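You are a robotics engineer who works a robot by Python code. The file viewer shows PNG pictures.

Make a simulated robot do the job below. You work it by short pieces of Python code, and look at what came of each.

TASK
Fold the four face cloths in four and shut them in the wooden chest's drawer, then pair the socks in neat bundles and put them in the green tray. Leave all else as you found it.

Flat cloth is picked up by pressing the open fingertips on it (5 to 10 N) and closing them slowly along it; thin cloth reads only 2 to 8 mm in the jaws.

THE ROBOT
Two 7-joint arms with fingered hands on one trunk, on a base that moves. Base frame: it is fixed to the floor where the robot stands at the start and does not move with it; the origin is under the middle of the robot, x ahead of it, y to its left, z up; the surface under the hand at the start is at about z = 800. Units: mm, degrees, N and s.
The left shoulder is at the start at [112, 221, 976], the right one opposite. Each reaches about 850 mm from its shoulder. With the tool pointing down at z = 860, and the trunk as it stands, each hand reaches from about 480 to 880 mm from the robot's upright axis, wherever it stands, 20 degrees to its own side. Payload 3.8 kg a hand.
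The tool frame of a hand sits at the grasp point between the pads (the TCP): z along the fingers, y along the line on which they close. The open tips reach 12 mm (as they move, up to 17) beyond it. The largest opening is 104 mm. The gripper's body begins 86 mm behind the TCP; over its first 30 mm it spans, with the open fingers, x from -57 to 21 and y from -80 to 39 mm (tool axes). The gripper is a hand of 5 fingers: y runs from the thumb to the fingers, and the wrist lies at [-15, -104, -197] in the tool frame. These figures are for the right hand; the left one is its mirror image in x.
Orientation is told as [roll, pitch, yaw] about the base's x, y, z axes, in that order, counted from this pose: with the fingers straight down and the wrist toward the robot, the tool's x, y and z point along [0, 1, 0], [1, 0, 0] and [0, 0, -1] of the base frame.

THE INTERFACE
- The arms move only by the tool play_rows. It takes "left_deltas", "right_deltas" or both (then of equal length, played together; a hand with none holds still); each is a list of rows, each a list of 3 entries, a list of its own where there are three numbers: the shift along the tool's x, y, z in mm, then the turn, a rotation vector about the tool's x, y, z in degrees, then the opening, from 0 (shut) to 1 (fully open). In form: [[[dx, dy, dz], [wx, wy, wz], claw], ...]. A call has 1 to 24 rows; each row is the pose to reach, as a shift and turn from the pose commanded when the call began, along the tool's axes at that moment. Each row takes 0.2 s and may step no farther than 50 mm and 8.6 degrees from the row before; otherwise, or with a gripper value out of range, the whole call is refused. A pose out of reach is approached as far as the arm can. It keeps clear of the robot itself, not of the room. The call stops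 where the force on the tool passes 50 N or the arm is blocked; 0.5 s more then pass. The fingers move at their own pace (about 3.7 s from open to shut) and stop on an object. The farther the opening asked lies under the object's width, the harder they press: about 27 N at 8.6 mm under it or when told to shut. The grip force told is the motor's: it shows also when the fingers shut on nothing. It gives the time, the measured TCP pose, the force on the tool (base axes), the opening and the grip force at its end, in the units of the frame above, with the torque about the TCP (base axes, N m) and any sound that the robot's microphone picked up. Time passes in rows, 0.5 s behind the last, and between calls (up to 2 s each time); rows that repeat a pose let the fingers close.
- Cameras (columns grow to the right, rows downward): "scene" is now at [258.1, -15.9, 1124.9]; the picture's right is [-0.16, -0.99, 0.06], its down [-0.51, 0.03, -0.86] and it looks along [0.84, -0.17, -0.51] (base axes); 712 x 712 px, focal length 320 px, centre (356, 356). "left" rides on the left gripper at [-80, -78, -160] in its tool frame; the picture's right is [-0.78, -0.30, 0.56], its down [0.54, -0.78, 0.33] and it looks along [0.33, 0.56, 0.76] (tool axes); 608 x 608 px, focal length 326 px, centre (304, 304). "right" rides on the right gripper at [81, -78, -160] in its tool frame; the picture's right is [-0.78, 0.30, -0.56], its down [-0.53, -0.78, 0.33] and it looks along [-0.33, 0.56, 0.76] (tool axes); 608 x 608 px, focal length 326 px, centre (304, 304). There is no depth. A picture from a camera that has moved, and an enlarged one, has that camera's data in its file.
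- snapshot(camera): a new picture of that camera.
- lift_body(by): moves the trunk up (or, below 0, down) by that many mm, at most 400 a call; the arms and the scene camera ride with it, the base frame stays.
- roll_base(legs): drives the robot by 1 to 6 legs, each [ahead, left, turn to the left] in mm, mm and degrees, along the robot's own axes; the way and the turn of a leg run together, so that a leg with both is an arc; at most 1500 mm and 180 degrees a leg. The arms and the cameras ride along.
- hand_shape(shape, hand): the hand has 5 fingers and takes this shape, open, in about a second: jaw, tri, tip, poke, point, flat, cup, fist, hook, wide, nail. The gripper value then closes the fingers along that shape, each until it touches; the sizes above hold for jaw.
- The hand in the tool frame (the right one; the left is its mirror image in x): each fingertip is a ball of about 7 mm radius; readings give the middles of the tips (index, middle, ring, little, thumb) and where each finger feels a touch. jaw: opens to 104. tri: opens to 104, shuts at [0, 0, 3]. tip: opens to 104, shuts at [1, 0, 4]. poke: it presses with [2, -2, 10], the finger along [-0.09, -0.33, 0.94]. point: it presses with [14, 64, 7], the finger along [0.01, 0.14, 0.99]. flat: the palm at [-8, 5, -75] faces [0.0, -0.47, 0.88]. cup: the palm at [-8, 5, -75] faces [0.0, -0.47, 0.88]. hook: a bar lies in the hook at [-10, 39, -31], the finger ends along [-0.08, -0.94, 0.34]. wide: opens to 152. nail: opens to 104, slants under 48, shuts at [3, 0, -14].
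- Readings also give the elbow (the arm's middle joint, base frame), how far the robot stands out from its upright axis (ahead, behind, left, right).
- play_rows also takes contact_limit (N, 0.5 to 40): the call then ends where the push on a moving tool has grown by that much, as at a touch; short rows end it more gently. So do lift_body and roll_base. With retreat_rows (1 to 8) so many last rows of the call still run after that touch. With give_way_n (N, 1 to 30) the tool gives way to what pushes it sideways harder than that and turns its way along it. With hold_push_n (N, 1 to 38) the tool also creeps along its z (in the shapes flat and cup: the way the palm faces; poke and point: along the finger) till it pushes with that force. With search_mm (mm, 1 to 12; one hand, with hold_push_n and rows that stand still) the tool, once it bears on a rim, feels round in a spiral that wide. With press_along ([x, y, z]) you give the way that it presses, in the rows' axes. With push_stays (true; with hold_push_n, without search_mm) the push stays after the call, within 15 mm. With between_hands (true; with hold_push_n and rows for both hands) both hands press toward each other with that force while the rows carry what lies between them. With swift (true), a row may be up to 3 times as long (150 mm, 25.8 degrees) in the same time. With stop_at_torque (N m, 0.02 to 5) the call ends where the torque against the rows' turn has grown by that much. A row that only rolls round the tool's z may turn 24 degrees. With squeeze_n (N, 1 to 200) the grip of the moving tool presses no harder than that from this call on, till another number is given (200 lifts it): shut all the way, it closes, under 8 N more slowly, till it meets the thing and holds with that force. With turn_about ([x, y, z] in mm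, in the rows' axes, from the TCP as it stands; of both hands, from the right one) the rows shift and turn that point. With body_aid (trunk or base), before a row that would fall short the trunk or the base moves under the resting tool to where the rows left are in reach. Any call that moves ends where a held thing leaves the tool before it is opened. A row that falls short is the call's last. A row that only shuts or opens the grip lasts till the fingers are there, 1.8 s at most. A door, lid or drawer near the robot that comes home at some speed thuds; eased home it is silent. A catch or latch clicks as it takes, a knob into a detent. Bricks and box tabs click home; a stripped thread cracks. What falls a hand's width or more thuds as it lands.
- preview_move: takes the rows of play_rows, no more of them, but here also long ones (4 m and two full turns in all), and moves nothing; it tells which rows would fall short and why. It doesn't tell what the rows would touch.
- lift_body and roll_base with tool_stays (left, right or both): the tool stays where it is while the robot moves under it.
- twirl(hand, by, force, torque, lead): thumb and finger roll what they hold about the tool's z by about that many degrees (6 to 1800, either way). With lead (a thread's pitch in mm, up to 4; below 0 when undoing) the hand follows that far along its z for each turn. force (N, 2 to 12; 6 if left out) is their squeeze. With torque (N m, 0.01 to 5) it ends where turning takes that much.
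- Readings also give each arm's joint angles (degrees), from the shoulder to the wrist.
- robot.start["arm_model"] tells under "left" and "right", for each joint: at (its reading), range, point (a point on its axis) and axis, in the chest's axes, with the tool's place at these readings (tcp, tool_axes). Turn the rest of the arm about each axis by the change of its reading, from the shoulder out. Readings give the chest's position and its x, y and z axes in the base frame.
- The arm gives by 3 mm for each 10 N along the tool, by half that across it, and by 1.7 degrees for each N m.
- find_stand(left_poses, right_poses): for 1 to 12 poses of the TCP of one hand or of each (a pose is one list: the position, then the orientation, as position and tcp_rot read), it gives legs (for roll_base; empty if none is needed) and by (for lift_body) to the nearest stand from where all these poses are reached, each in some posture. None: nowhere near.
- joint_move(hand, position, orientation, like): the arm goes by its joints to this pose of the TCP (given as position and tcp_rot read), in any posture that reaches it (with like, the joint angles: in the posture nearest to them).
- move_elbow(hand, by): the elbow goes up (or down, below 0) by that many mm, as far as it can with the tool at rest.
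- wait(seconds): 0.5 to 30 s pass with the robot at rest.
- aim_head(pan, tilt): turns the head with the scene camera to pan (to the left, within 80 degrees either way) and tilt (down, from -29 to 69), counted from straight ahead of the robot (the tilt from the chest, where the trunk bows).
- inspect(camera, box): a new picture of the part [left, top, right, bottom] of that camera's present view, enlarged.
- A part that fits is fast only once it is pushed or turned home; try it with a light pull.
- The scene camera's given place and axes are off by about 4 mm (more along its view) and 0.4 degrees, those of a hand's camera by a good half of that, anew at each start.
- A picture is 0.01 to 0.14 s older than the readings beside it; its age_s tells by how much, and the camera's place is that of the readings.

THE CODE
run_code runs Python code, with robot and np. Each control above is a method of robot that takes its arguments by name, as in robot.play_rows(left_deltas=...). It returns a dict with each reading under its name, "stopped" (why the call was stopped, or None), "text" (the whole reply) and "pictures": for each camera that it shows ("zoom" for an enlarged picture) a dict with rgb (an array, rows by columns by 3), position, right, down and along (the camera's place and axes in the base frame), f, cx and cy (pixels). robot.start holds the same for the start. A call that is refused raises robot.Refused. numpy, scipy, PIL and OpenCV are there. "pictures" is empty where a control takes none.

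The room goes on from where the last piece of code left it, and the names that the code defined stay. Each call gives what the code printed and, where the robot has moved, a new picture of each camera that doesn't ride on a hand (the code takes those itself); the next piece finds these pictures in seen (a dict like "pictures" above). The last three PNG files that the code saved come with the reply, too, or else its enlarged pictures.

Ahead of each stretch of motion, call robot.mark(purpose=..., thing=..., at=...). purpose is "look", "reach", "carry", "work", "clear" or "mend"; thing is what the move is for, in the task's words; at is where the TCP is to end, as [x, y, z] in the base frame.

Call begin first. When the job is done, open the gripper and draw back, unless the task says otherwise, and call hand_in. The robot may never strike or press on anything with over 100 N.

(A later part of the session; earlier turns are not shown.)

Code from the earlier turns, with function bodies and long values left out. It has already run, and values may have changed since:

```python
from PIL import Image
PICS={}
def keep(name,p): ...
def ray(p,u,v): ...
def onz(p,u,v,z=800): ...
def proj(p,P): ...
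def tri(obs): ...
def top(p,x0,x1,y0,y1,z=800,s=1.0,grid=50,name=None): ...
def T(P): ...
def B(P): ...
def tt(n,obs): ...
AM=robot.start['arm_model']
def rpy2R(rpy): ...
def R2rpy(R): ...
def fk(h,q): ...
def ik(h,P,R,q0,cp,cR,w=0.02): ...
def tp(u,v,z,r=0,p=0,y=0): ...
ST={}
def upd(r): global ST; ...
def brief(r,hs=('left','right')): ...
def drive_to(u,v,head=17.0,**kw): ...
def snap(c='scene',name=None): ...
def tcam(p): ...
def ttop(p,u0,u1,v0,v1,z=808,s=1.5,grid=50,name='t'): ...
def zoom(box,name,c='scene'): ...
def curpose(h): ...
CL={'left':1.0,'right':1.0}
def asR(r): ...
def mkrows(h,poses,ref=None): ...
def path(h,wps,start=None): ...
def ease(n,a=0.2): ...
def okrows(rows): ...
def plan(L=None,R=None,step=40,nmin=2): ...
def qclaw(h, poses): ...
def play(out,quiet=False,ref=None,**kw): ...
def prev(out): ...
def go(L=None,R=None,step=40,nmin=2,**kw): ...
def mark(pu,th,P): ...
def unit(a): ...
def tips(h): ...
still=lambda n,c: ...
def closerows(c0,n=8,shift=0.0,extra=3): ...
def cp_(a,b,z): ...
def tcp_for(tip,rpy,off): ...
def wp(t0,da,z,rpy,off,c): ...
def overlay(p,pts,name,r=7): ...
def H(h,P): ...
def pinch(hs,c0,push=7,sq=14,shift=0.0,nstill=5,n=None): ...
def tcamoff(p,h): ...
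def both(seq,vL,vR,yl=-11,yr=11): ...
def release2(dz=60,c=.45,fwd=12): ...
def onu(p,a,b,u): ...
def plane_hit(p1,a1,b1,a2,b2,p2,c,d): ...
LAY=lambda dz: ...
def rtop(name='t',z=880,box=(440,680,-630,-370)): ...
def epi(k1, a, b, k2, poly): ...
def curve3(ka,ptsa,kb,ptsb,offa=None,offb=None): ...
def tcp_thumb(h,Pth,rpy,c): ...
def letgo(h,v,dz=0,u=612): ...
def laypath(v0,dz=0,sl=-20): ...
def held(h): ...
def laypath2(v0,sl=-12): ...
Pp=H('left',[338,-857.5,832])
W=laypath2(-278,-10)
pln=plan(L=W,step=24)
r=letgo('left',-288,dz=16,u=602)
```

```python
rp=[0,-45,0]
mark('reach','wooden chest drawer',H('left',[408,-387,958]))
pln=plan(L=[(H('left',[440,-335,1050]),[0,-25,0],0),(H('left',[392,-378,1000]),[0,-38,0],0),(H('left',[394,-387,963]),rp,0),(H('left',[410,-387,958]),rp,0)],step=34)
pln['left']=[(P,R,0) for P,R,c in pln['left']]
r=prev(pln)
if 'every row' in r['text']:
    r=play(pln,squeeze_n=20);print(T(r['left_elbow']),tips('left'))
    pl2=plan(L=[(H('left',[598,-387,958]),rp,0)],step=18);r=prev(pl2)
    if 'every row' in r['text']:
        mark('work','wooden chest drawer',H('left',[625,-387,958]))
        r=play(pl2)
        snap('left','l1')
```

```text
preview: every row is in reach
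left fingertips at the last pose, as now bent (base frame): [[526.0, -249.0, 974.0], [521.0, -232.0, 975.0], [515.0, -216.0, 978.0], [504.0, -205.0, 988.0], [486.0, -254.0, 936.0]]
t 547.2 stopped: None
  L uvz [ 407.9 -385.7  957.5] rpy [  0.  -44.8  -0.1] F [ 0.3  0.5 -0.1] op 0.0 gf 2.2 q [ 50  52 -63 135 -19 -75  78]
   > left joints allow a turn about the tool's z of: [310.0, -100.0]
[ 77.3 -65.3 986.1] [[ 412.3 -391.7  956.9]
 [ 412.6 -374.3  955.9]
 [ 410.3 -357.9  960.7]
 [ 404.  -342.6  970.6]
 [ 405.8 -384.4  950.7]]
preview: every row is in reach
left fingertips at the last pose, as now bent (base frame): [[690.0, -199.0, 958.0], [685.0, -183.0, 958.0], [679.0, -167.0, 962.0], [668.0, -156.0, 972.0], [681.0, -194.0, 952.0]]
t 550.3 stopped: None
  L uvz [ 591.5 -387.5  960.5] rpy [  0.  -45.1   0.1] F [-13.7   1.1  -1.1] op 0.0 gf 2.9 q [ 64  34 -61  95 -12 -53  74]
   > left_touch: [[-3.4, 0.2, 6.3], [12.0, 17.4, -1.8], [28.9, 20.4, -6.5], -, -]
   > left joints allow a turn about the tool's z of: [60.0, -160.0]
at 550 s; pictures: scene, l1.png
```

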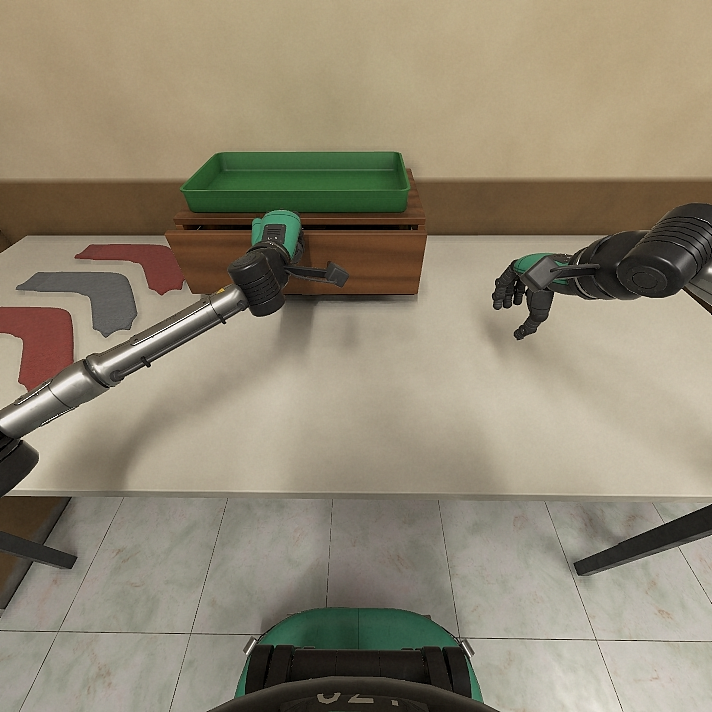

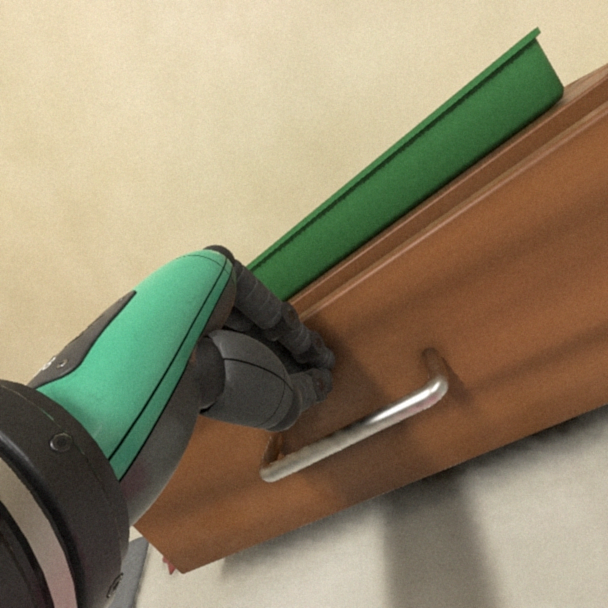

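```python
P,Ra=curpose('left')
out={'left':[(P+[d,0,0],Ra,0) for d in (5,10,15,20,24,28,31,34,36,38,40,42,44)]}
r=play(out,contact_limit=10)
snap('left','l1');z=zoom([160,190,440,310],'z1')
```

```text
t 553.6 stopped: stopped in row 13 (left hand): the force on the tool changed by as much as was asked; the commanded pose now lies on the row's line, as far along as the tool got
  L uvz [ 629.8 -388.1  960.7] rpy [  0.  -45.4   0.3] F [-12.7   2.9   0.6] op 0.0 gf 2.8 q [ 67  30 -62  84 -12 -48  74]
   > left_touch: [-, [11.9, 15.8, -2.4], [29.5, 19.4, -6.1], -, -]
   > left joints allow a turn about the tool's z of: [70.0, -120.0]
   > heard: thud
   > stopped in row 13 (left hand): the force on the tool changed by as much as was asked; the commanded pose now lies on the row's line, as far along as the tool got
at 554 s; pictures: scene, l1.png, z1.png
```

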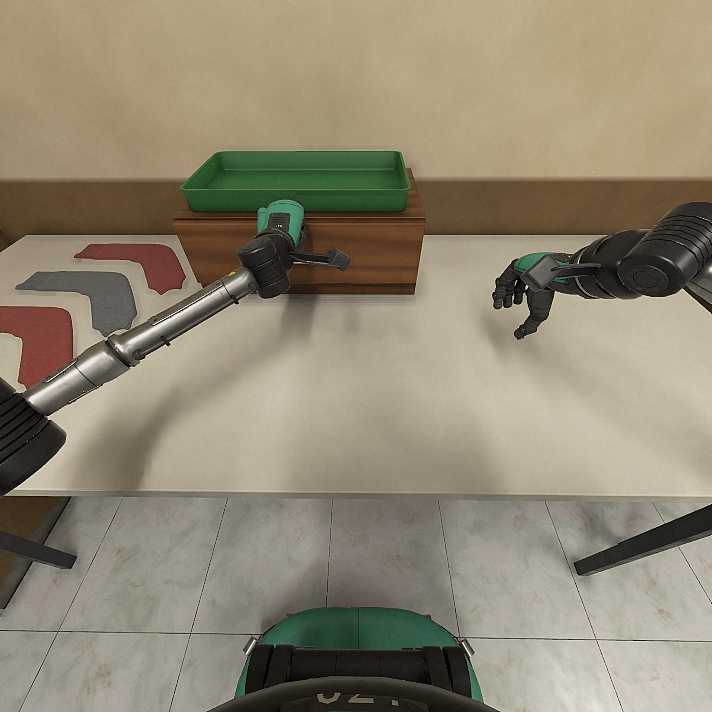

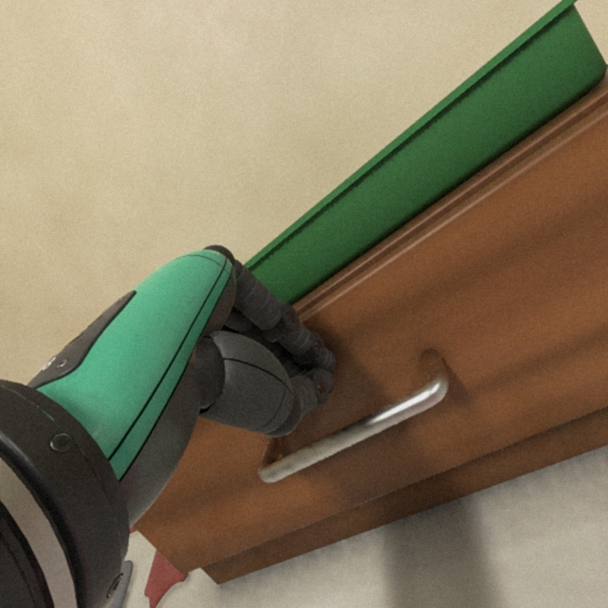

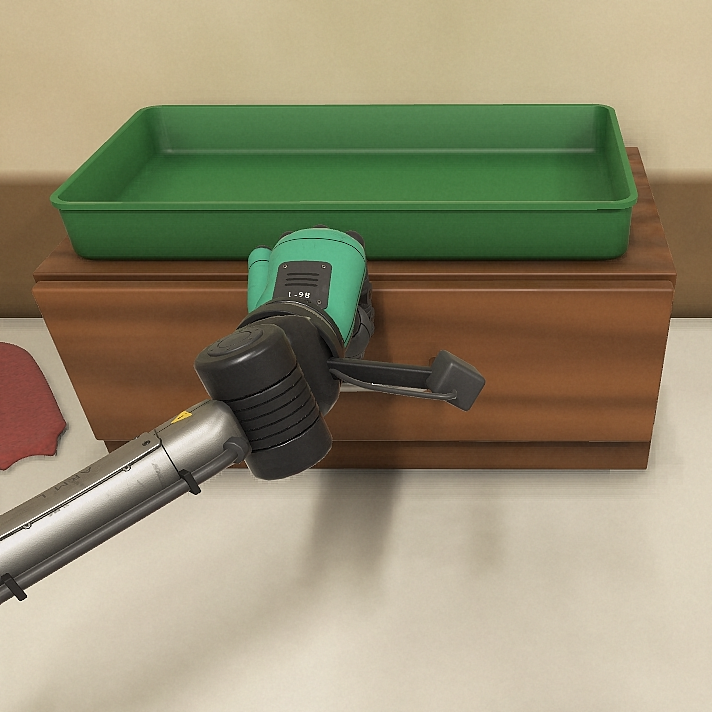

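```python
mark('clear','wooden chest drawer',[430,-260,1000])
r=go(L=[([590,-386,965],[0,-43,0],0),([500,-325,995],[0,-25,-5],.3),([425,-255,985],[0,-10,-10],.45)],step=40)
z=zoom([160,190,440,310],'z1')
print(T(r['left_elbow']),T(ST['right_elbow']),[l for l in r['text'].split('\n') if 'stands out' in l])
print([k for k in PICS])
```

```text
t 556.2 stopped: None
  L uvz [ 431.3 -251.7  983.9] rpy [  0.1 -10.  -10.2] F [0.1 0.4 0.2] op 46.2 gf 0.0 q [ 70  71 -52 119  60 -64  37]
   > left joints allow a turn about the tool's z of: [190.0, -140.0]
[  48.1  -10.4 1089. ] [  48.5 -980.  1045. ] ['stands out: [610.0, 370.0, 560.0, 560.0]']
['s0', 'l0', 'r0', 's1', 's2', 'z1', 'z2', 's3', 'a0', 'zo', 'zp', 'l', 'r', 'z', 'l0_', 'l2', 'r2', 'z3', 'z4', 'z5', 'zh', 'lh', 'lh2', 'sd', 'ro', 'r0_', 'l1', 'r2o', 'z0', 'r1', 'lz', 'rz', 'lzo', 'zo0', 'ro0']
at 556 s; pictures: scene, z1.png
```

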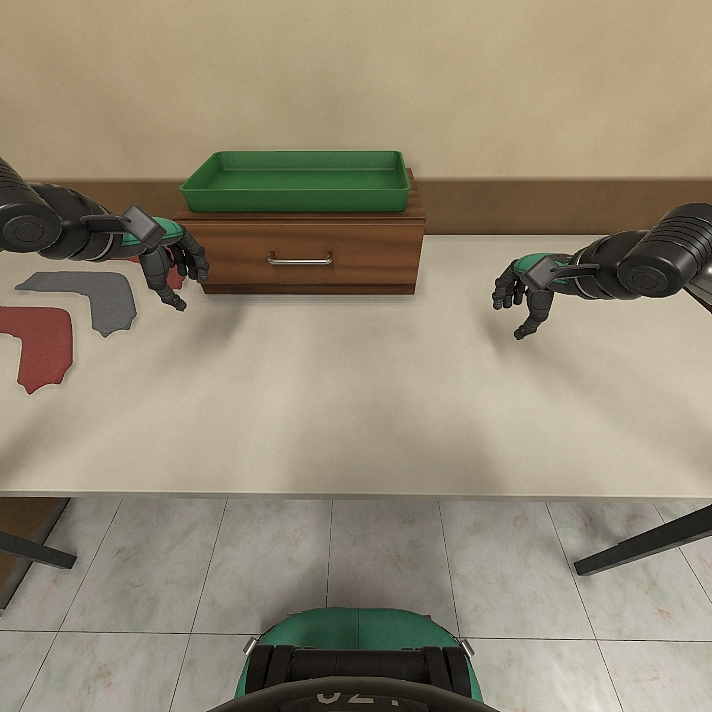

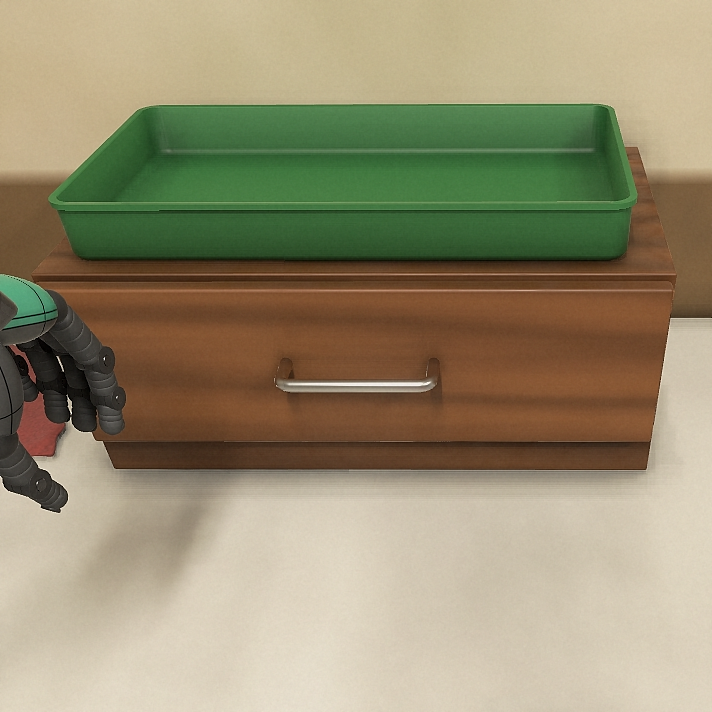

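```python
p=seen['scene']
for a,b in[(70,500),(35,560),(3,612),(76,566)]: print(T(onz(p,a,b,0)))
Image.fromarray(robot.start['pictures']['scene']['rgb']).save('st.png');Image.fromarray(robot.start['pictures']['left']['rgb']).save('stl.png')
Image.fromarray(PICS['s2']['rgb']).save('s2.png')
```

```text
[458.1 585.5   0. ]
[263.1 584.9   0. ]
[125.5 589.6   0. ]
[246.4 436.1   0. ]
at 556 s; pictures: st.png, stl.png, s2.png
```

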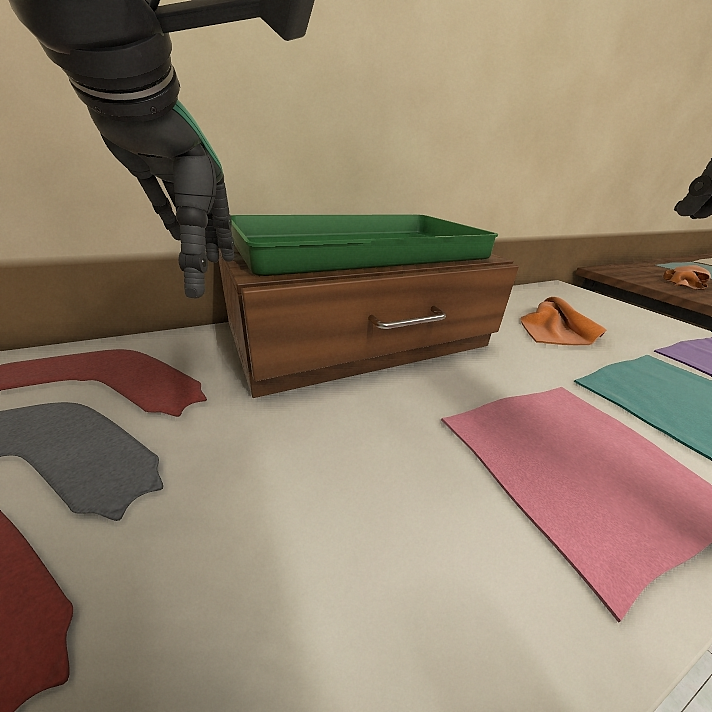

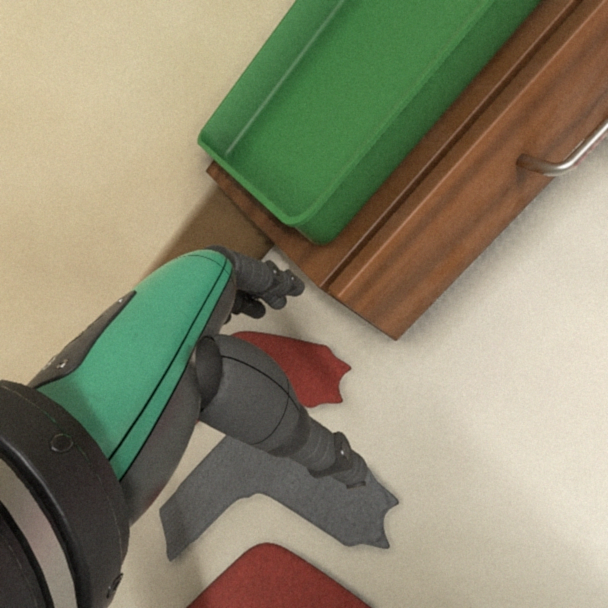

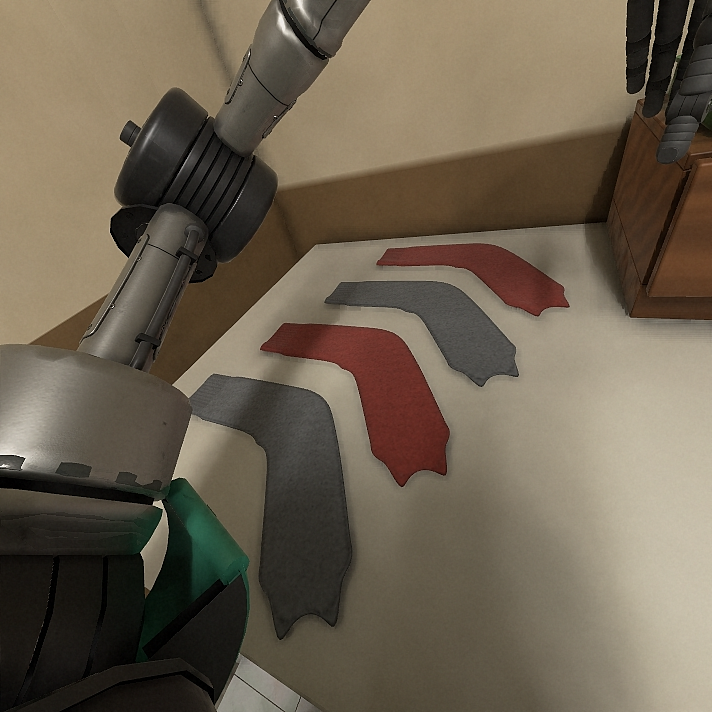

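```python
ttop(PICS['s2'],190,900,-160,520,z=808,s=1.5,grid=50,name='t1')
```

```text
at 556 s; pictures: t1.png
```

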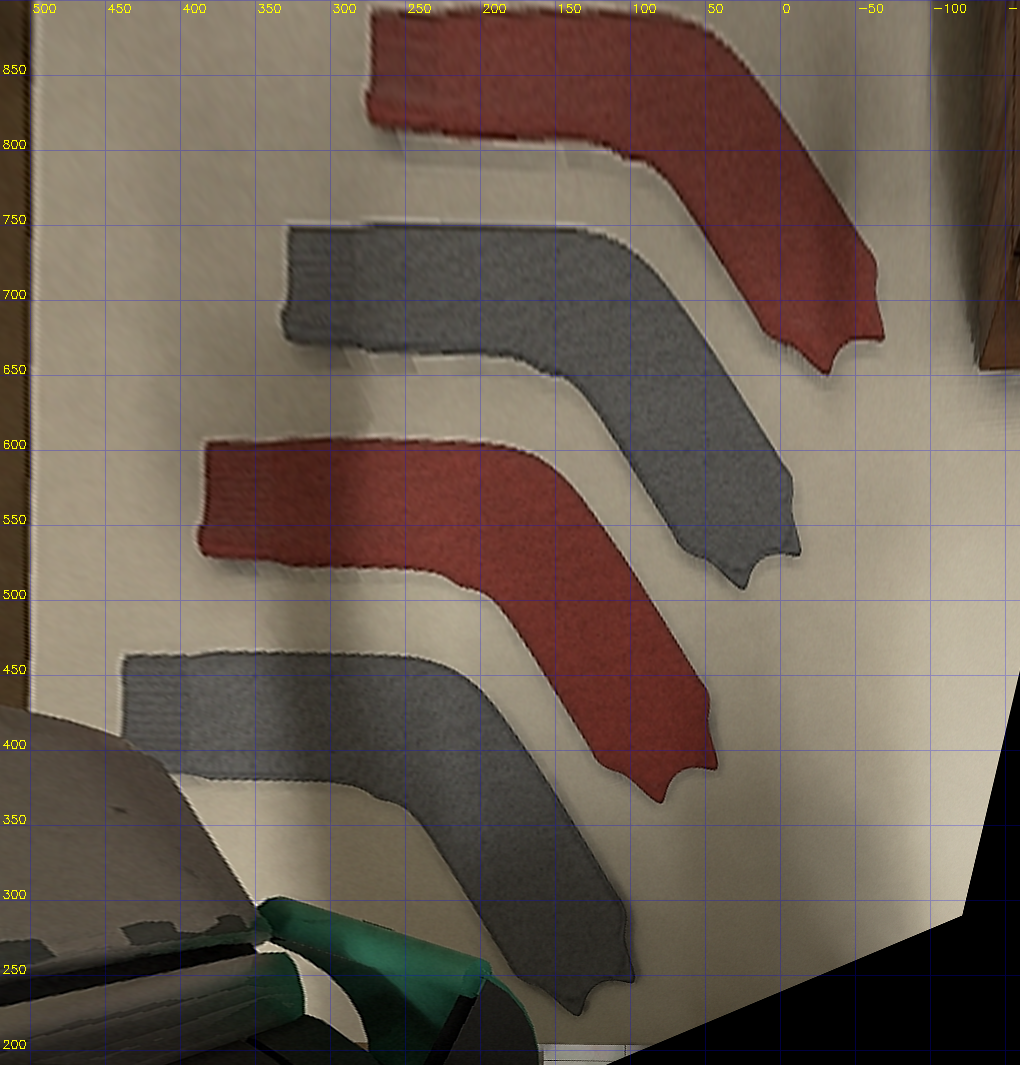

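```python
print([l for l in robot.start['text'].split('\n') if l.startswith(('chest','trunk','stands','left_elbow','right_elbow'))])
print([l for l in r['text'].split('\n') if l.startswith(('chest','trunk','stands','robot x'))])
print([k for k in ST])
def pose(P,rpy): return [float(x) for x in B(P)]+[float(rpy[0]),float(rpy[1]),float(rpy[2]+17)]
for n,d in enumerate([0,1,2,3]):
    o=np.array([143*d,-55*d,0])
    try:
        q=robot.find_stand(left_poses=[pose(np.array([425,365,816])+o,[0,-2,0])],right_poses=[pose(np.array([278,145,816])+o,[0,-2,33])]);print(n,q['text'])
    except Exception as e: print(n,e)
```

```text
['left_elbow: [354.9, 349.2, 1078.1]', 'right_elbow: [179.1, -493.9, 1061.1]', 'trunk travel left (down, up): [-80.0, 376.0]', 'stands out: [670.0, 320.0, 420.0, 560.0]', 'chest position: [74.4, 0.1, 990.0]', 'chest axes: [[0.9331, 0.0001, -0.3595], [0.0, 1.0, 0.0001], [0.3595, 0.0, 0.9331]]']
['trunk travel left (down, up): [-209.0, 248.0]', 'robot x, y, heading: [35.6, -514.2, 17.0]', 'stands out: [610.0, 370.0, 560.0, 560.0]', 'chest position: [49.2, -508.9, 1135.8]', 'chest axes: [[0.9438, 0.289, -0.1603], [-0.2928, 0.9562, 0.0], [0.1533, 0.0469, 0.9871]]']
['stopped', 'time_s', 'left_position', 'left_tcp_rot', 'left_wrist_force', 'left_ft_torque', 'left_opening', 'left_gripper_force', 'left_shape', 'left_fingertips', 'left_joint angles', 'left_elbow', 'right_position', 'right_tcp_rot', 'right_wrist_force', 'right_ft_torque', 'right_opening', 'right_gripper_force', 'right_shape', 'right_fingertips', 'right_joint angles', 'right_elbow', 'trunk travel left (down, up)', 'robot x, y, heading', 'stands out', 'chest position', 'chest axes', 'head pan, tilt', "left joints allow a turn about the tool's z of", "right joints allow a turn about the tool's z of",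 'left_mean force', 'right_mean force', 'stopped in row 4 (left hand)', 'left_touch', 'stopped in row 4 (right hand)', 'stopped in row 3 (right hand)', 'heard', 'stopped in row 13 (left hand)']
0 legs: [[75.0, 375.0, 0.0]]
by: 0.0
1 legs: [[150.0, 300.0, 0.0]]
by: -100.0
2 legs: [[225.0, 300.0, 0.0]]
by: -100.0
3 legs: [[225.0, 525.0, 0.0], [0.0, 0.0, -15.0]]
by: -100.0
at 556 s; pictures: scene
```

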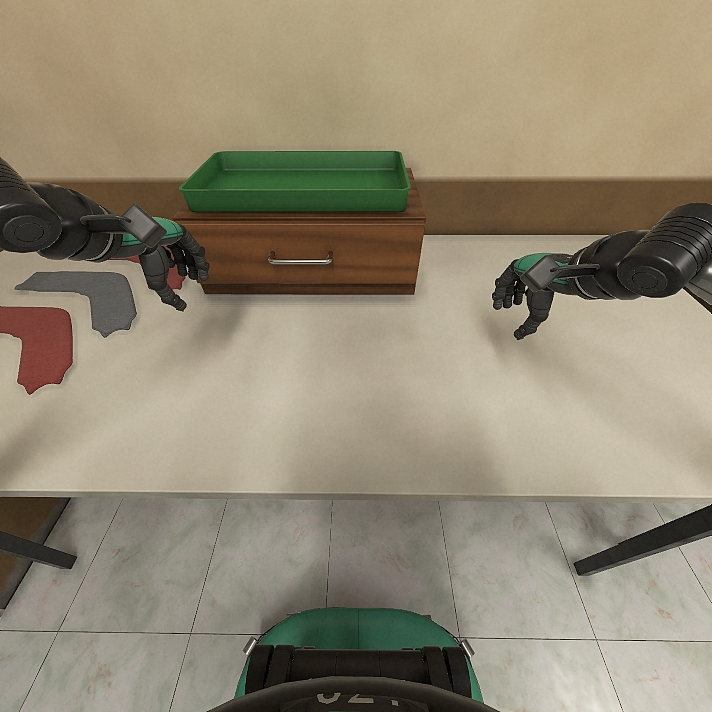

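```python
q=np.array(ST['left_joint angles']);p,Rr,pts=fk('left',q);print(pts.round(0))
print(AM['left']['range'])
cp=np.array(ST['chest position']);cR=np.array(ST['chest axes']).T
W=T(cp+pts@cR.T);print(W.round(0),T(ST['left_elbow']),curpose('left')[0])
print(np.linalg.norm(W[3]-W[1]),np.linalg.norm(W[5]-W[3]),curpose('left')[1].T@(W[5]-curpose('left')[0]))
```

```text
[[ 40. 152.   0.]
 [ 40. 221.   0.]
 [ 66. 304.  -9.]
 [156. 490. -22.]
 [245. 439.  14.]
 [391. 288.  88.]
 [436. 281.  58.]]
[[-66.0, 170.0], [-23.0, 147.0], [-147.0, 147.0], [2.0, 144.0], [-164.0, 164.0], [-115.0, 115.0], [-172.0, 172.0]]
[[ -63. -349. 1130.]
 [ -63. -280. 1130.]
 [ -38. -197. 1116.]
 [  48.  -11. 1089.]
 [ 142.  -62. 1110.]
 [ 298. -213. 1160.]
 [ 338. -220. 1123.]] [  48.1  -10.4 1089. ] [ 431.3 -251.7  983.9]
293.4986865042675 329.3176938445309 [  14.8 -105.1 -197.6]
at 556 s; pictures: none, as the robot has not moved
```

```python
mark('reach','grey socks',[525,204,984])
r=drive_to(-25,-48);brief(r);print(T(r['left_elbow']),T(r['right_elbow']))
p=snap('scene','s1');snap('left','l1');snap('right','r1')
```

```text
base uv [-29.3 -49. ] 17.6
t 559.4 stopped: None
  L uvz [518.  206.2 983.3] rpy [  0.  -10.   -9.8] F [0.3 0.7 0.2] op 46.2 gf 0.2 q [ 70  71 -52 119  60 -64  37]
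  R uvz [ 507.7 -274.7  935.6] rpy [-0.1 -7.6 11.5] F [0.1 0.3 0.2] op 45.6 gf 0.0 q [ 52  66 -40 121  52 -67  37]
[ 133.6  443.4 1089.1] [ 140.6 -526.  1045. ]
at 559 s; pictures: scene, s1.png, l1.png, r1.png
```

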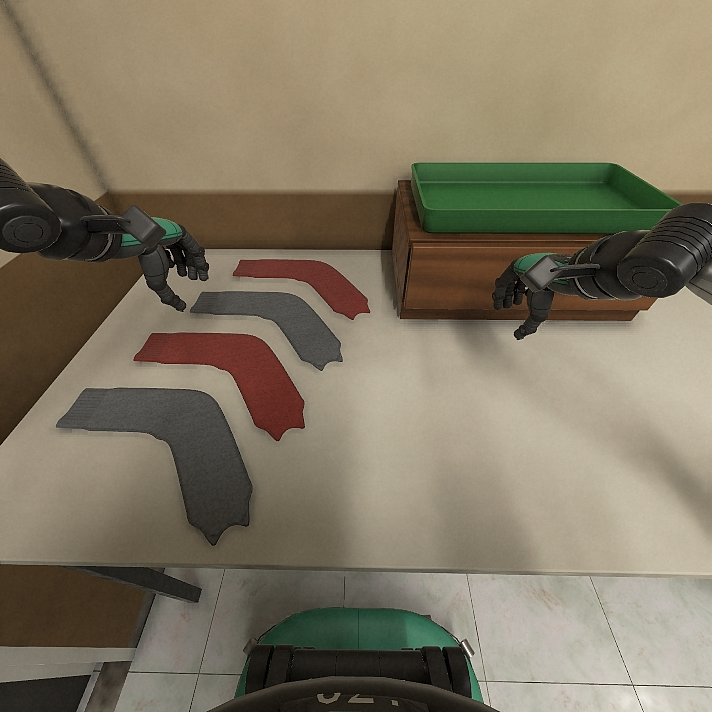

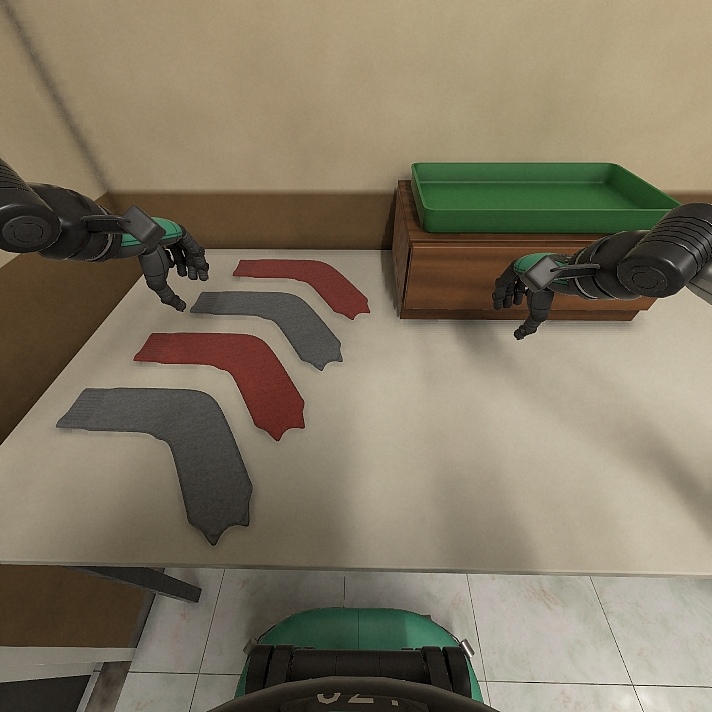

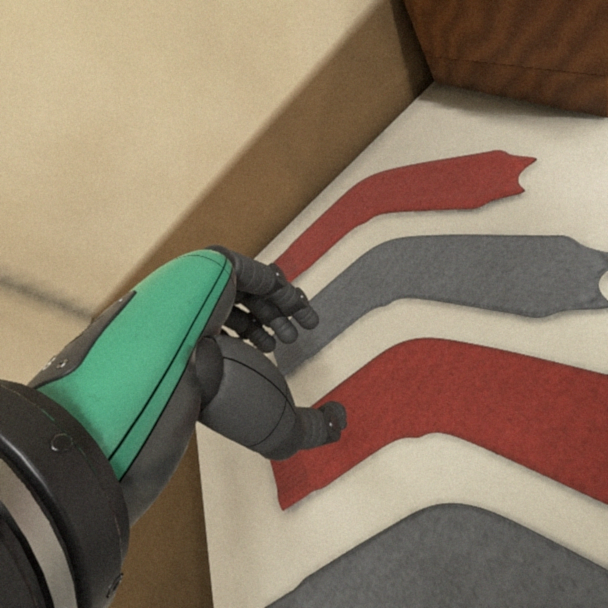

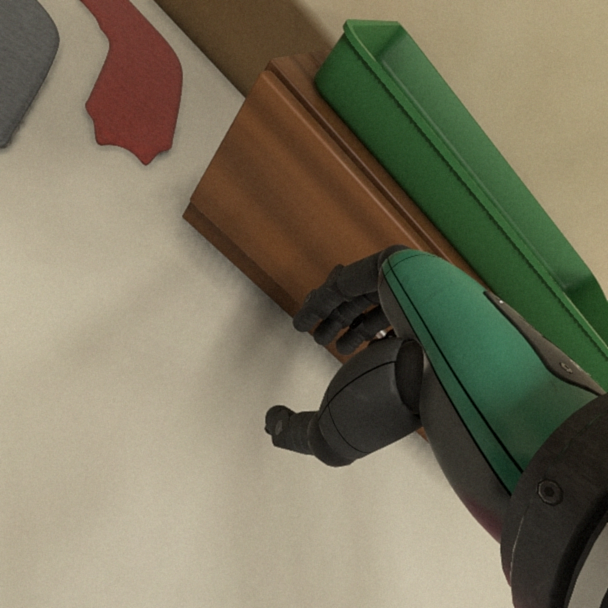

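```python
z=zoom([40,230,390,580],'zs')
ttop(z,190,920,-120,480,z=809,s=1.5,grid=25,name='t1')
zoom([50,375,150,475],'z2');zoom([180,470,280,570],'z3')
```

```text
at 559 s; pictures: t1.png, z2.png, z3.png
```

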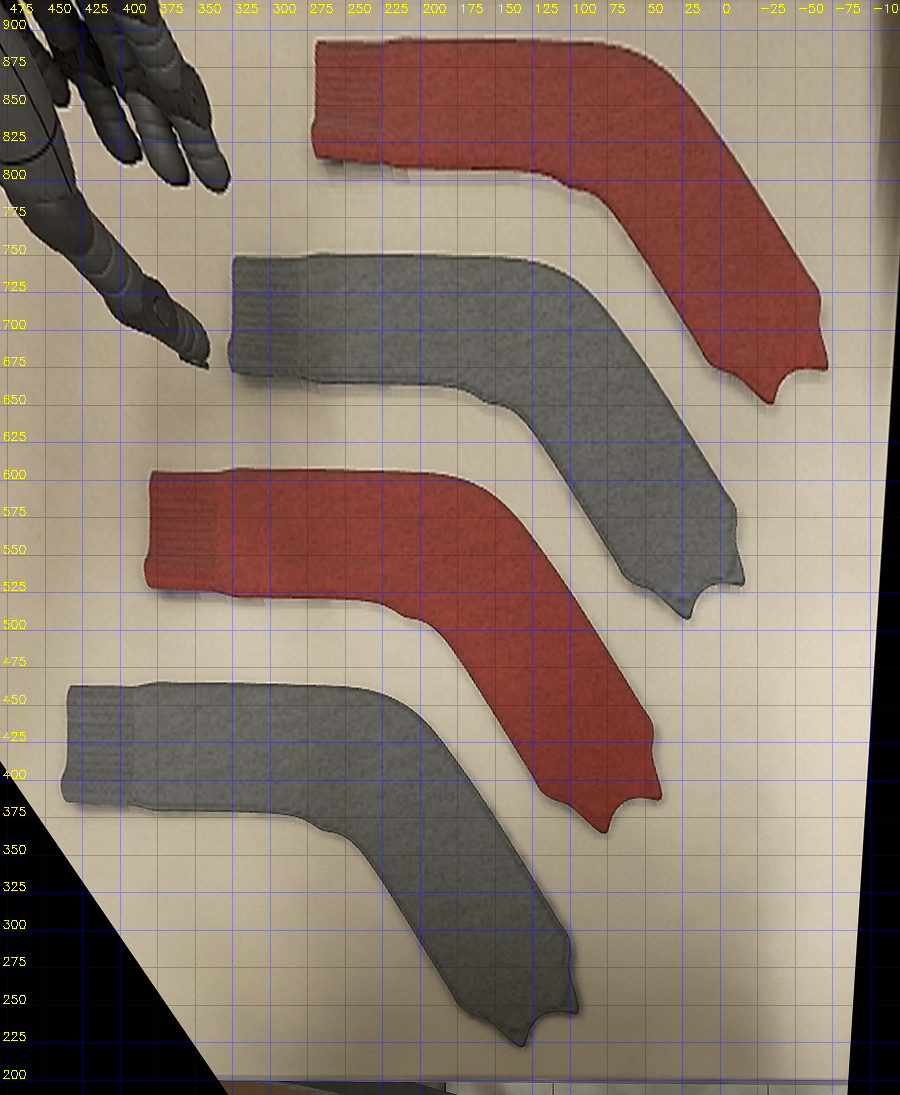

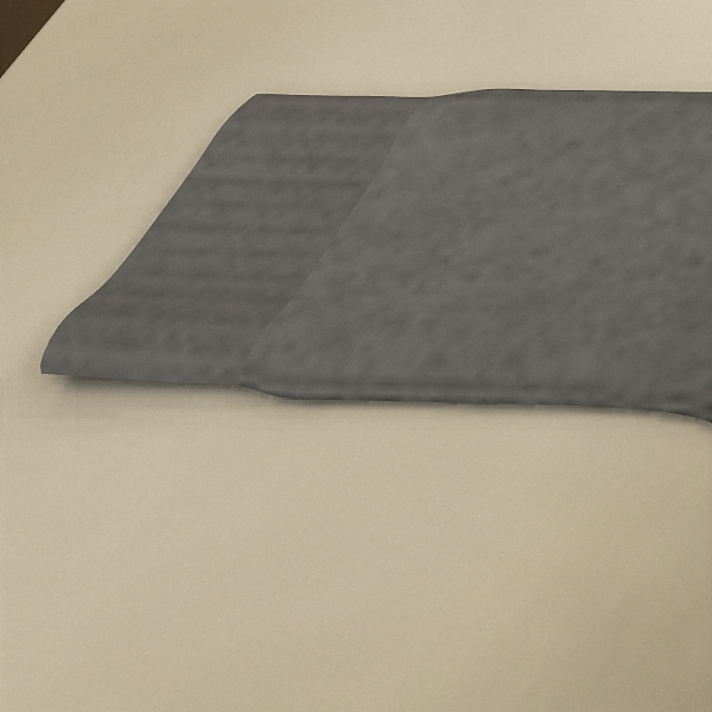

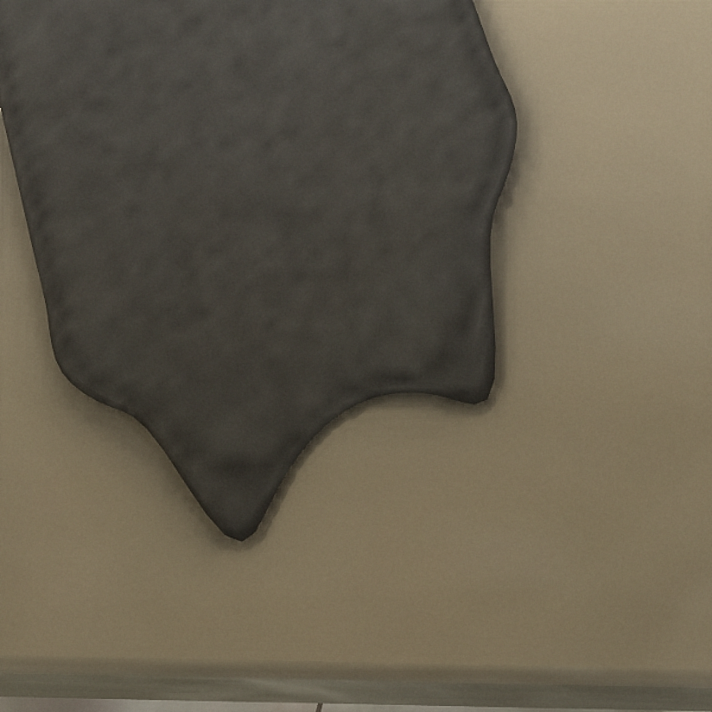

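```python
PL=H('left',[707,264,826]);PR=H('right',[568,34.5,826]);mark('reach','grey sock',PL)
pln=plan(L=[(PL+[-60,-15,75],[0,-5,-4],.45),(PL+[-3,0,16],[0,-3,0],.45),(PL,[0,-3,0],.45)],R=[([530,-110,915],[0,-5,22],.45),(PR+[-3,-8,35],[0,-2,32],.45),(PR+[0,0,12],[0,-2,33],.45),(PR,[0,-2,33],.45)])
r=prev(pln)
if 'every row' in r['text']:
    r=play(pln);print(T(r['left_elbow']))
    snap('left','l1');snap('right','r1')
```

```text
preview: every row is in reach
left fingertips at the last pose, as now bent (base frame): [[630.0, 462.0, 824.0], [624.0, 478.0, 824.0], [619.0, 495.0, 828.0], [617.0, 509.0, 841.0], [569.0, 450.0, 822.0]]
right fingertips at the last pose, as now bent (base frame): [[543.0, 235.0, 821.0], [556.0, 224.0, 821.0], [569.0, 213.0, 825.0], [582.0, 204.0, 838.0], [508.0, 183.0, 820.0]]
t 562.0 stopped: None
  L uvz [705.8 264.1 826.7] rpy [-0.1 -2.9 -0.1] F [0.3 0.3 0.4] op 46.2 gf 0.0 q [ 74  33 -58  50  54 -50  14]
  R uvz [565.6  43.  823.7] rpy [ 0.  -1.9 33. ] F [0.4 0.2 0.1] op 45.6 gf 0.1 q [ 66  10 -63  77  37 -64  26]
   > left joints allow a turn about the tool's z of: [30.0, -60.0]
   > right joints allow a turn about the tool's z of: [90.0, -70.0]
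[ 264.4  314.4 1035. ]
at 562 s; pictures: scene, l1.png, r1.png
```

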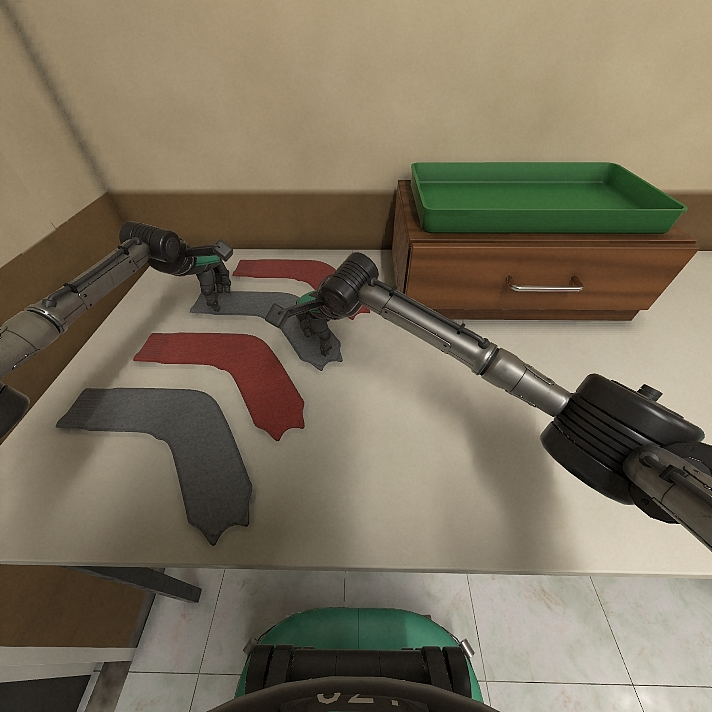

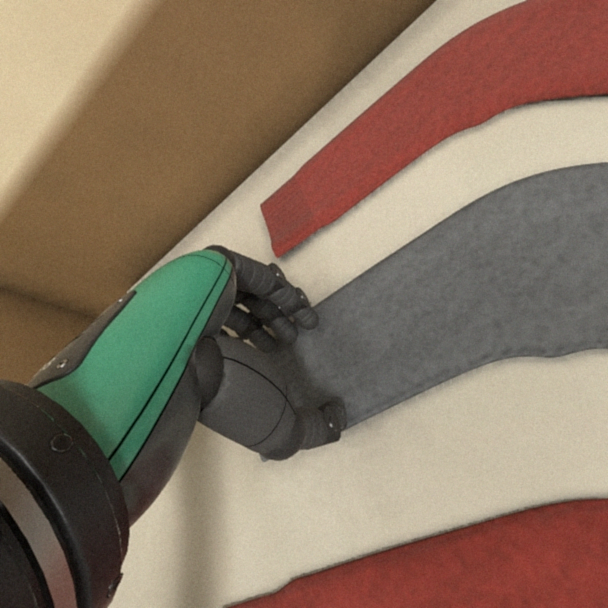

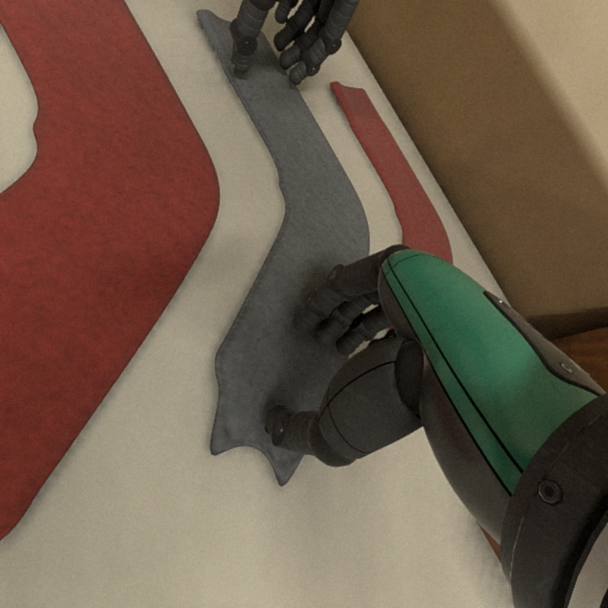

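```python
def pinch2(cs,shifts,push=7,sq=11,nstill=5):
    n=max(6,int(round(max(cs.values())/0.045)))
    r=robot.play_rows(**{h+'_deltas':still(nstill,c)+closerows(c,n,shifts.get(h,0),2) for h,c in cs.items()},hold_push_n=push,squeeze_n=sq);brief(r,tuple(cs))
    for h in cs: CL[h]=0;print('  ',h,r[h+'_fingertips'])
    return r
r=pinch2({'left':.45,'right':.45},{'right':22})
snap('left','l1');snap('right','r1')
```

```text
t 565.9 stopped: None
  L uvz [707.1 263.6 815.1] rpy [-0.2 -3.6  0. ] F [1.1 1.2 8. ] op 10.8 gf 10.3 q [ 73  32 -58  48  54 -48  13]
  R uvz [583.9  55.3 814.2] rpy [ 0.  -2.4 33. ] F [-0.2 -0.7  6.9] op 10.8 gf 11.1 q [ 67   5 -63  68  37 -60  23]
   > left_mean force: [0.97, 1.32, 7.49]
   > right_mean force: [-0.71, -1.05, 7.01]
   > left joints allow a turn about the tool's z of: [20.0, -60.0]
   > right joints allow a turn about the tool's z of: [70.0, -50.0]
   left [[-5.8, 10.4, 3.0], [11.1, 10.2, 2.4], [28.1, 7.5, -0.4], [42.8, 10.6, -12.1], [-2.3, -4.6, 1.3]]
   right [[6.2, 9.7, 2.6], [-11.0, 9.9, 2.7], [-28.8, 8.0, 0.2], [-43.0, 9.4, -13.0], [1.0, -5.0, -0.1]]
at 566 s; pictures: scene, l1.png, r1.png
```

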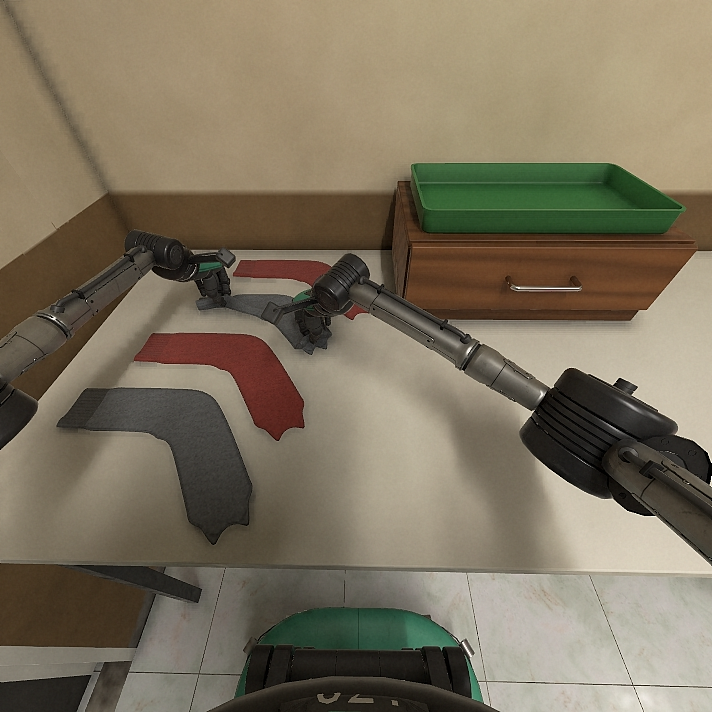

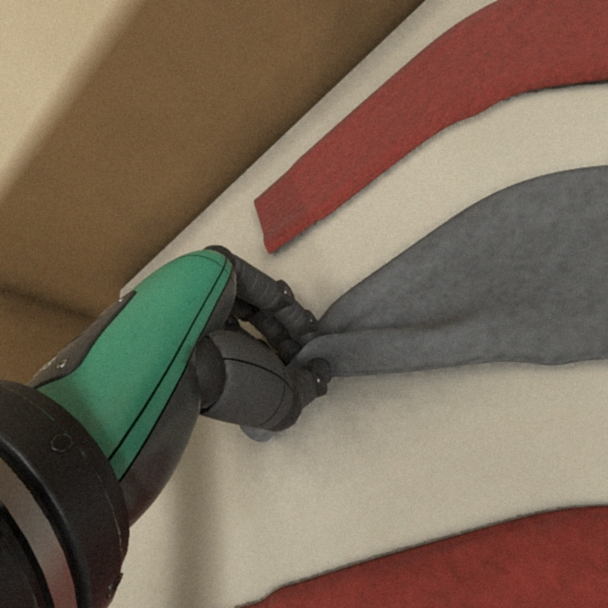

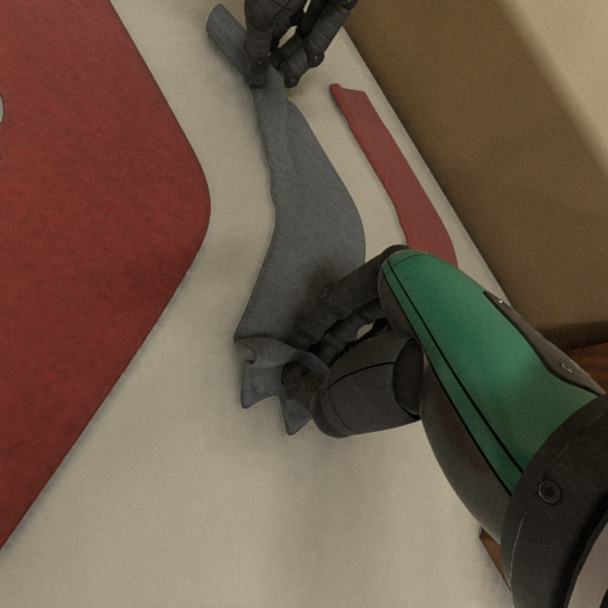

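```python
GL0,GR0=curpose('left')[0].copy(),curpose('right')[0].copy()
mark('carry','grey sock',[643,268,960])
pln=plan(L=[(GL0+[-4,0,45],[0,-3,0],0),([675,266,930],[0,-3,-6],0),([643,268,962],[0,-3,-11.4],0)],R=[(GR0+[-4,0,45],[0,-2,33],0),([532,71,928],[0,-2,27],0),([481,88,960],[0,-2,21.6],0)],step=30)
r=prev(pln)
if 'every row' in r['text']:
    r=play(pln,squeeze_n=9);print(held('left'),held('right'),T(r['left_elbow']))
    snap('left','l1');snap('right','r1')
```

```text
preview: every row is in reach
left fingertips at the last pose, as now bent (base frame): [[548.0, 439.0, 954.0], [548.0, 456.0, 955.0], [543.0, 473.0, 957.0], [543.0, 487.0, 970.0], [533.0, 442.0, 956.0]]
right fingertips at the last pose, as now bent (base frame): [[439.0, 236.0, 953.0], [450.0, 224.0, 953.0], [458.0, 210.0, 956.0], [469.0, 199.0, 969.0], [431.0, 224.0, 955.0]]
t 568.2 stopped: None
  L uvz [643.9 268.1 956.5] rpy [  0.4  -2.3 -11.5] F [0.3 0.3 0. ] op 4.0 gf 9.2 q [ 78  49 -53  75  65 -67   7]
  R uvz [482.5  88.2 955.6] rpy [-0.1 -1.8 21.5] F [0.2 0.2 0. ] op 4.7 gf 9.0 q [ 74   3 -61  94  32 -92  49]
   > left joints allow a turn about the tool's z of: [50.0, -110.0]
   > right joints allow a turn about the tool's z of: [80.0, -120.0]
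15.399999999999999 14.0 [ 225.7  379.6 1070. ]
at 568 s; pictures: scene, l1.png, r1.png
```

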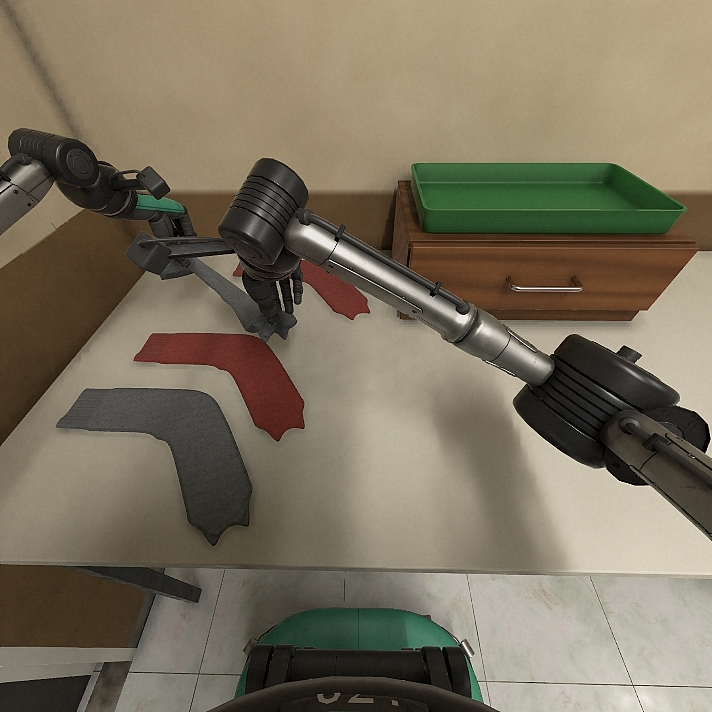

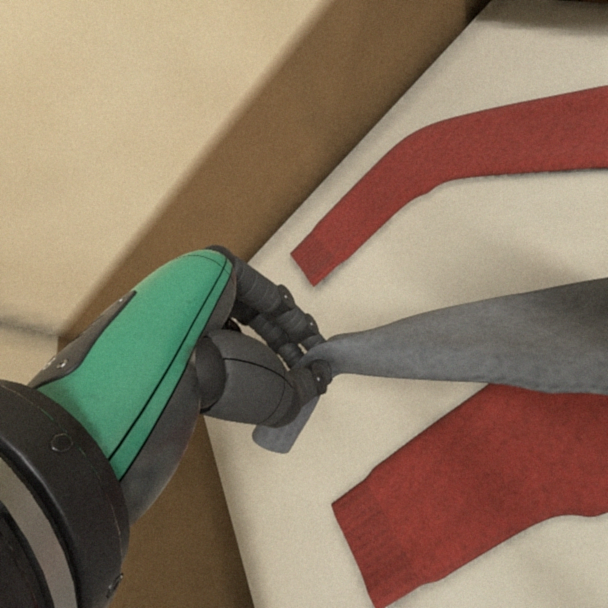

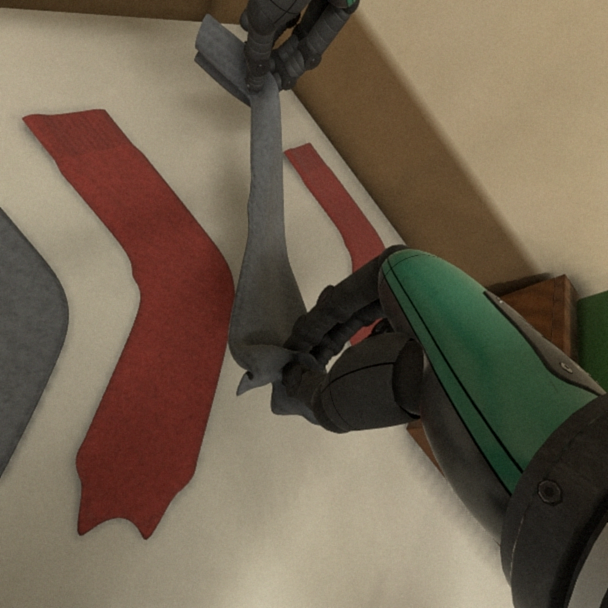

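```python
mark('carry','grey sock',[421,373,956])
r=drive_to(-175,-70,head=29);brief(r);print(T(r['left_elbow']))
snap('scene','s1');snap('left','l1');snap('right','r1')
```

```text
base uv [-175.  -69.] 28.4
t 570.5 stopped: None
  L uvz [424.3 372.4 955.9] rpy [ 0.4 -2.2 -0.3] F [0.  0.4 0.1] op 4.0 gf 8.7 q [ 78  49 -53  75  65 -67   7]
  R uvz [301.1 165.1 955.1] rpy [-0.1 -1.7 32.8] F [ 0.1  0.1 -0.2] op 4.7 gf 8.7 q [ 74   3 -61  94  32 -92  49]
[  -7.4  399.5 1070.2]
at 571 s; pictures: scene, s1.png, l1.png, r1.png
```

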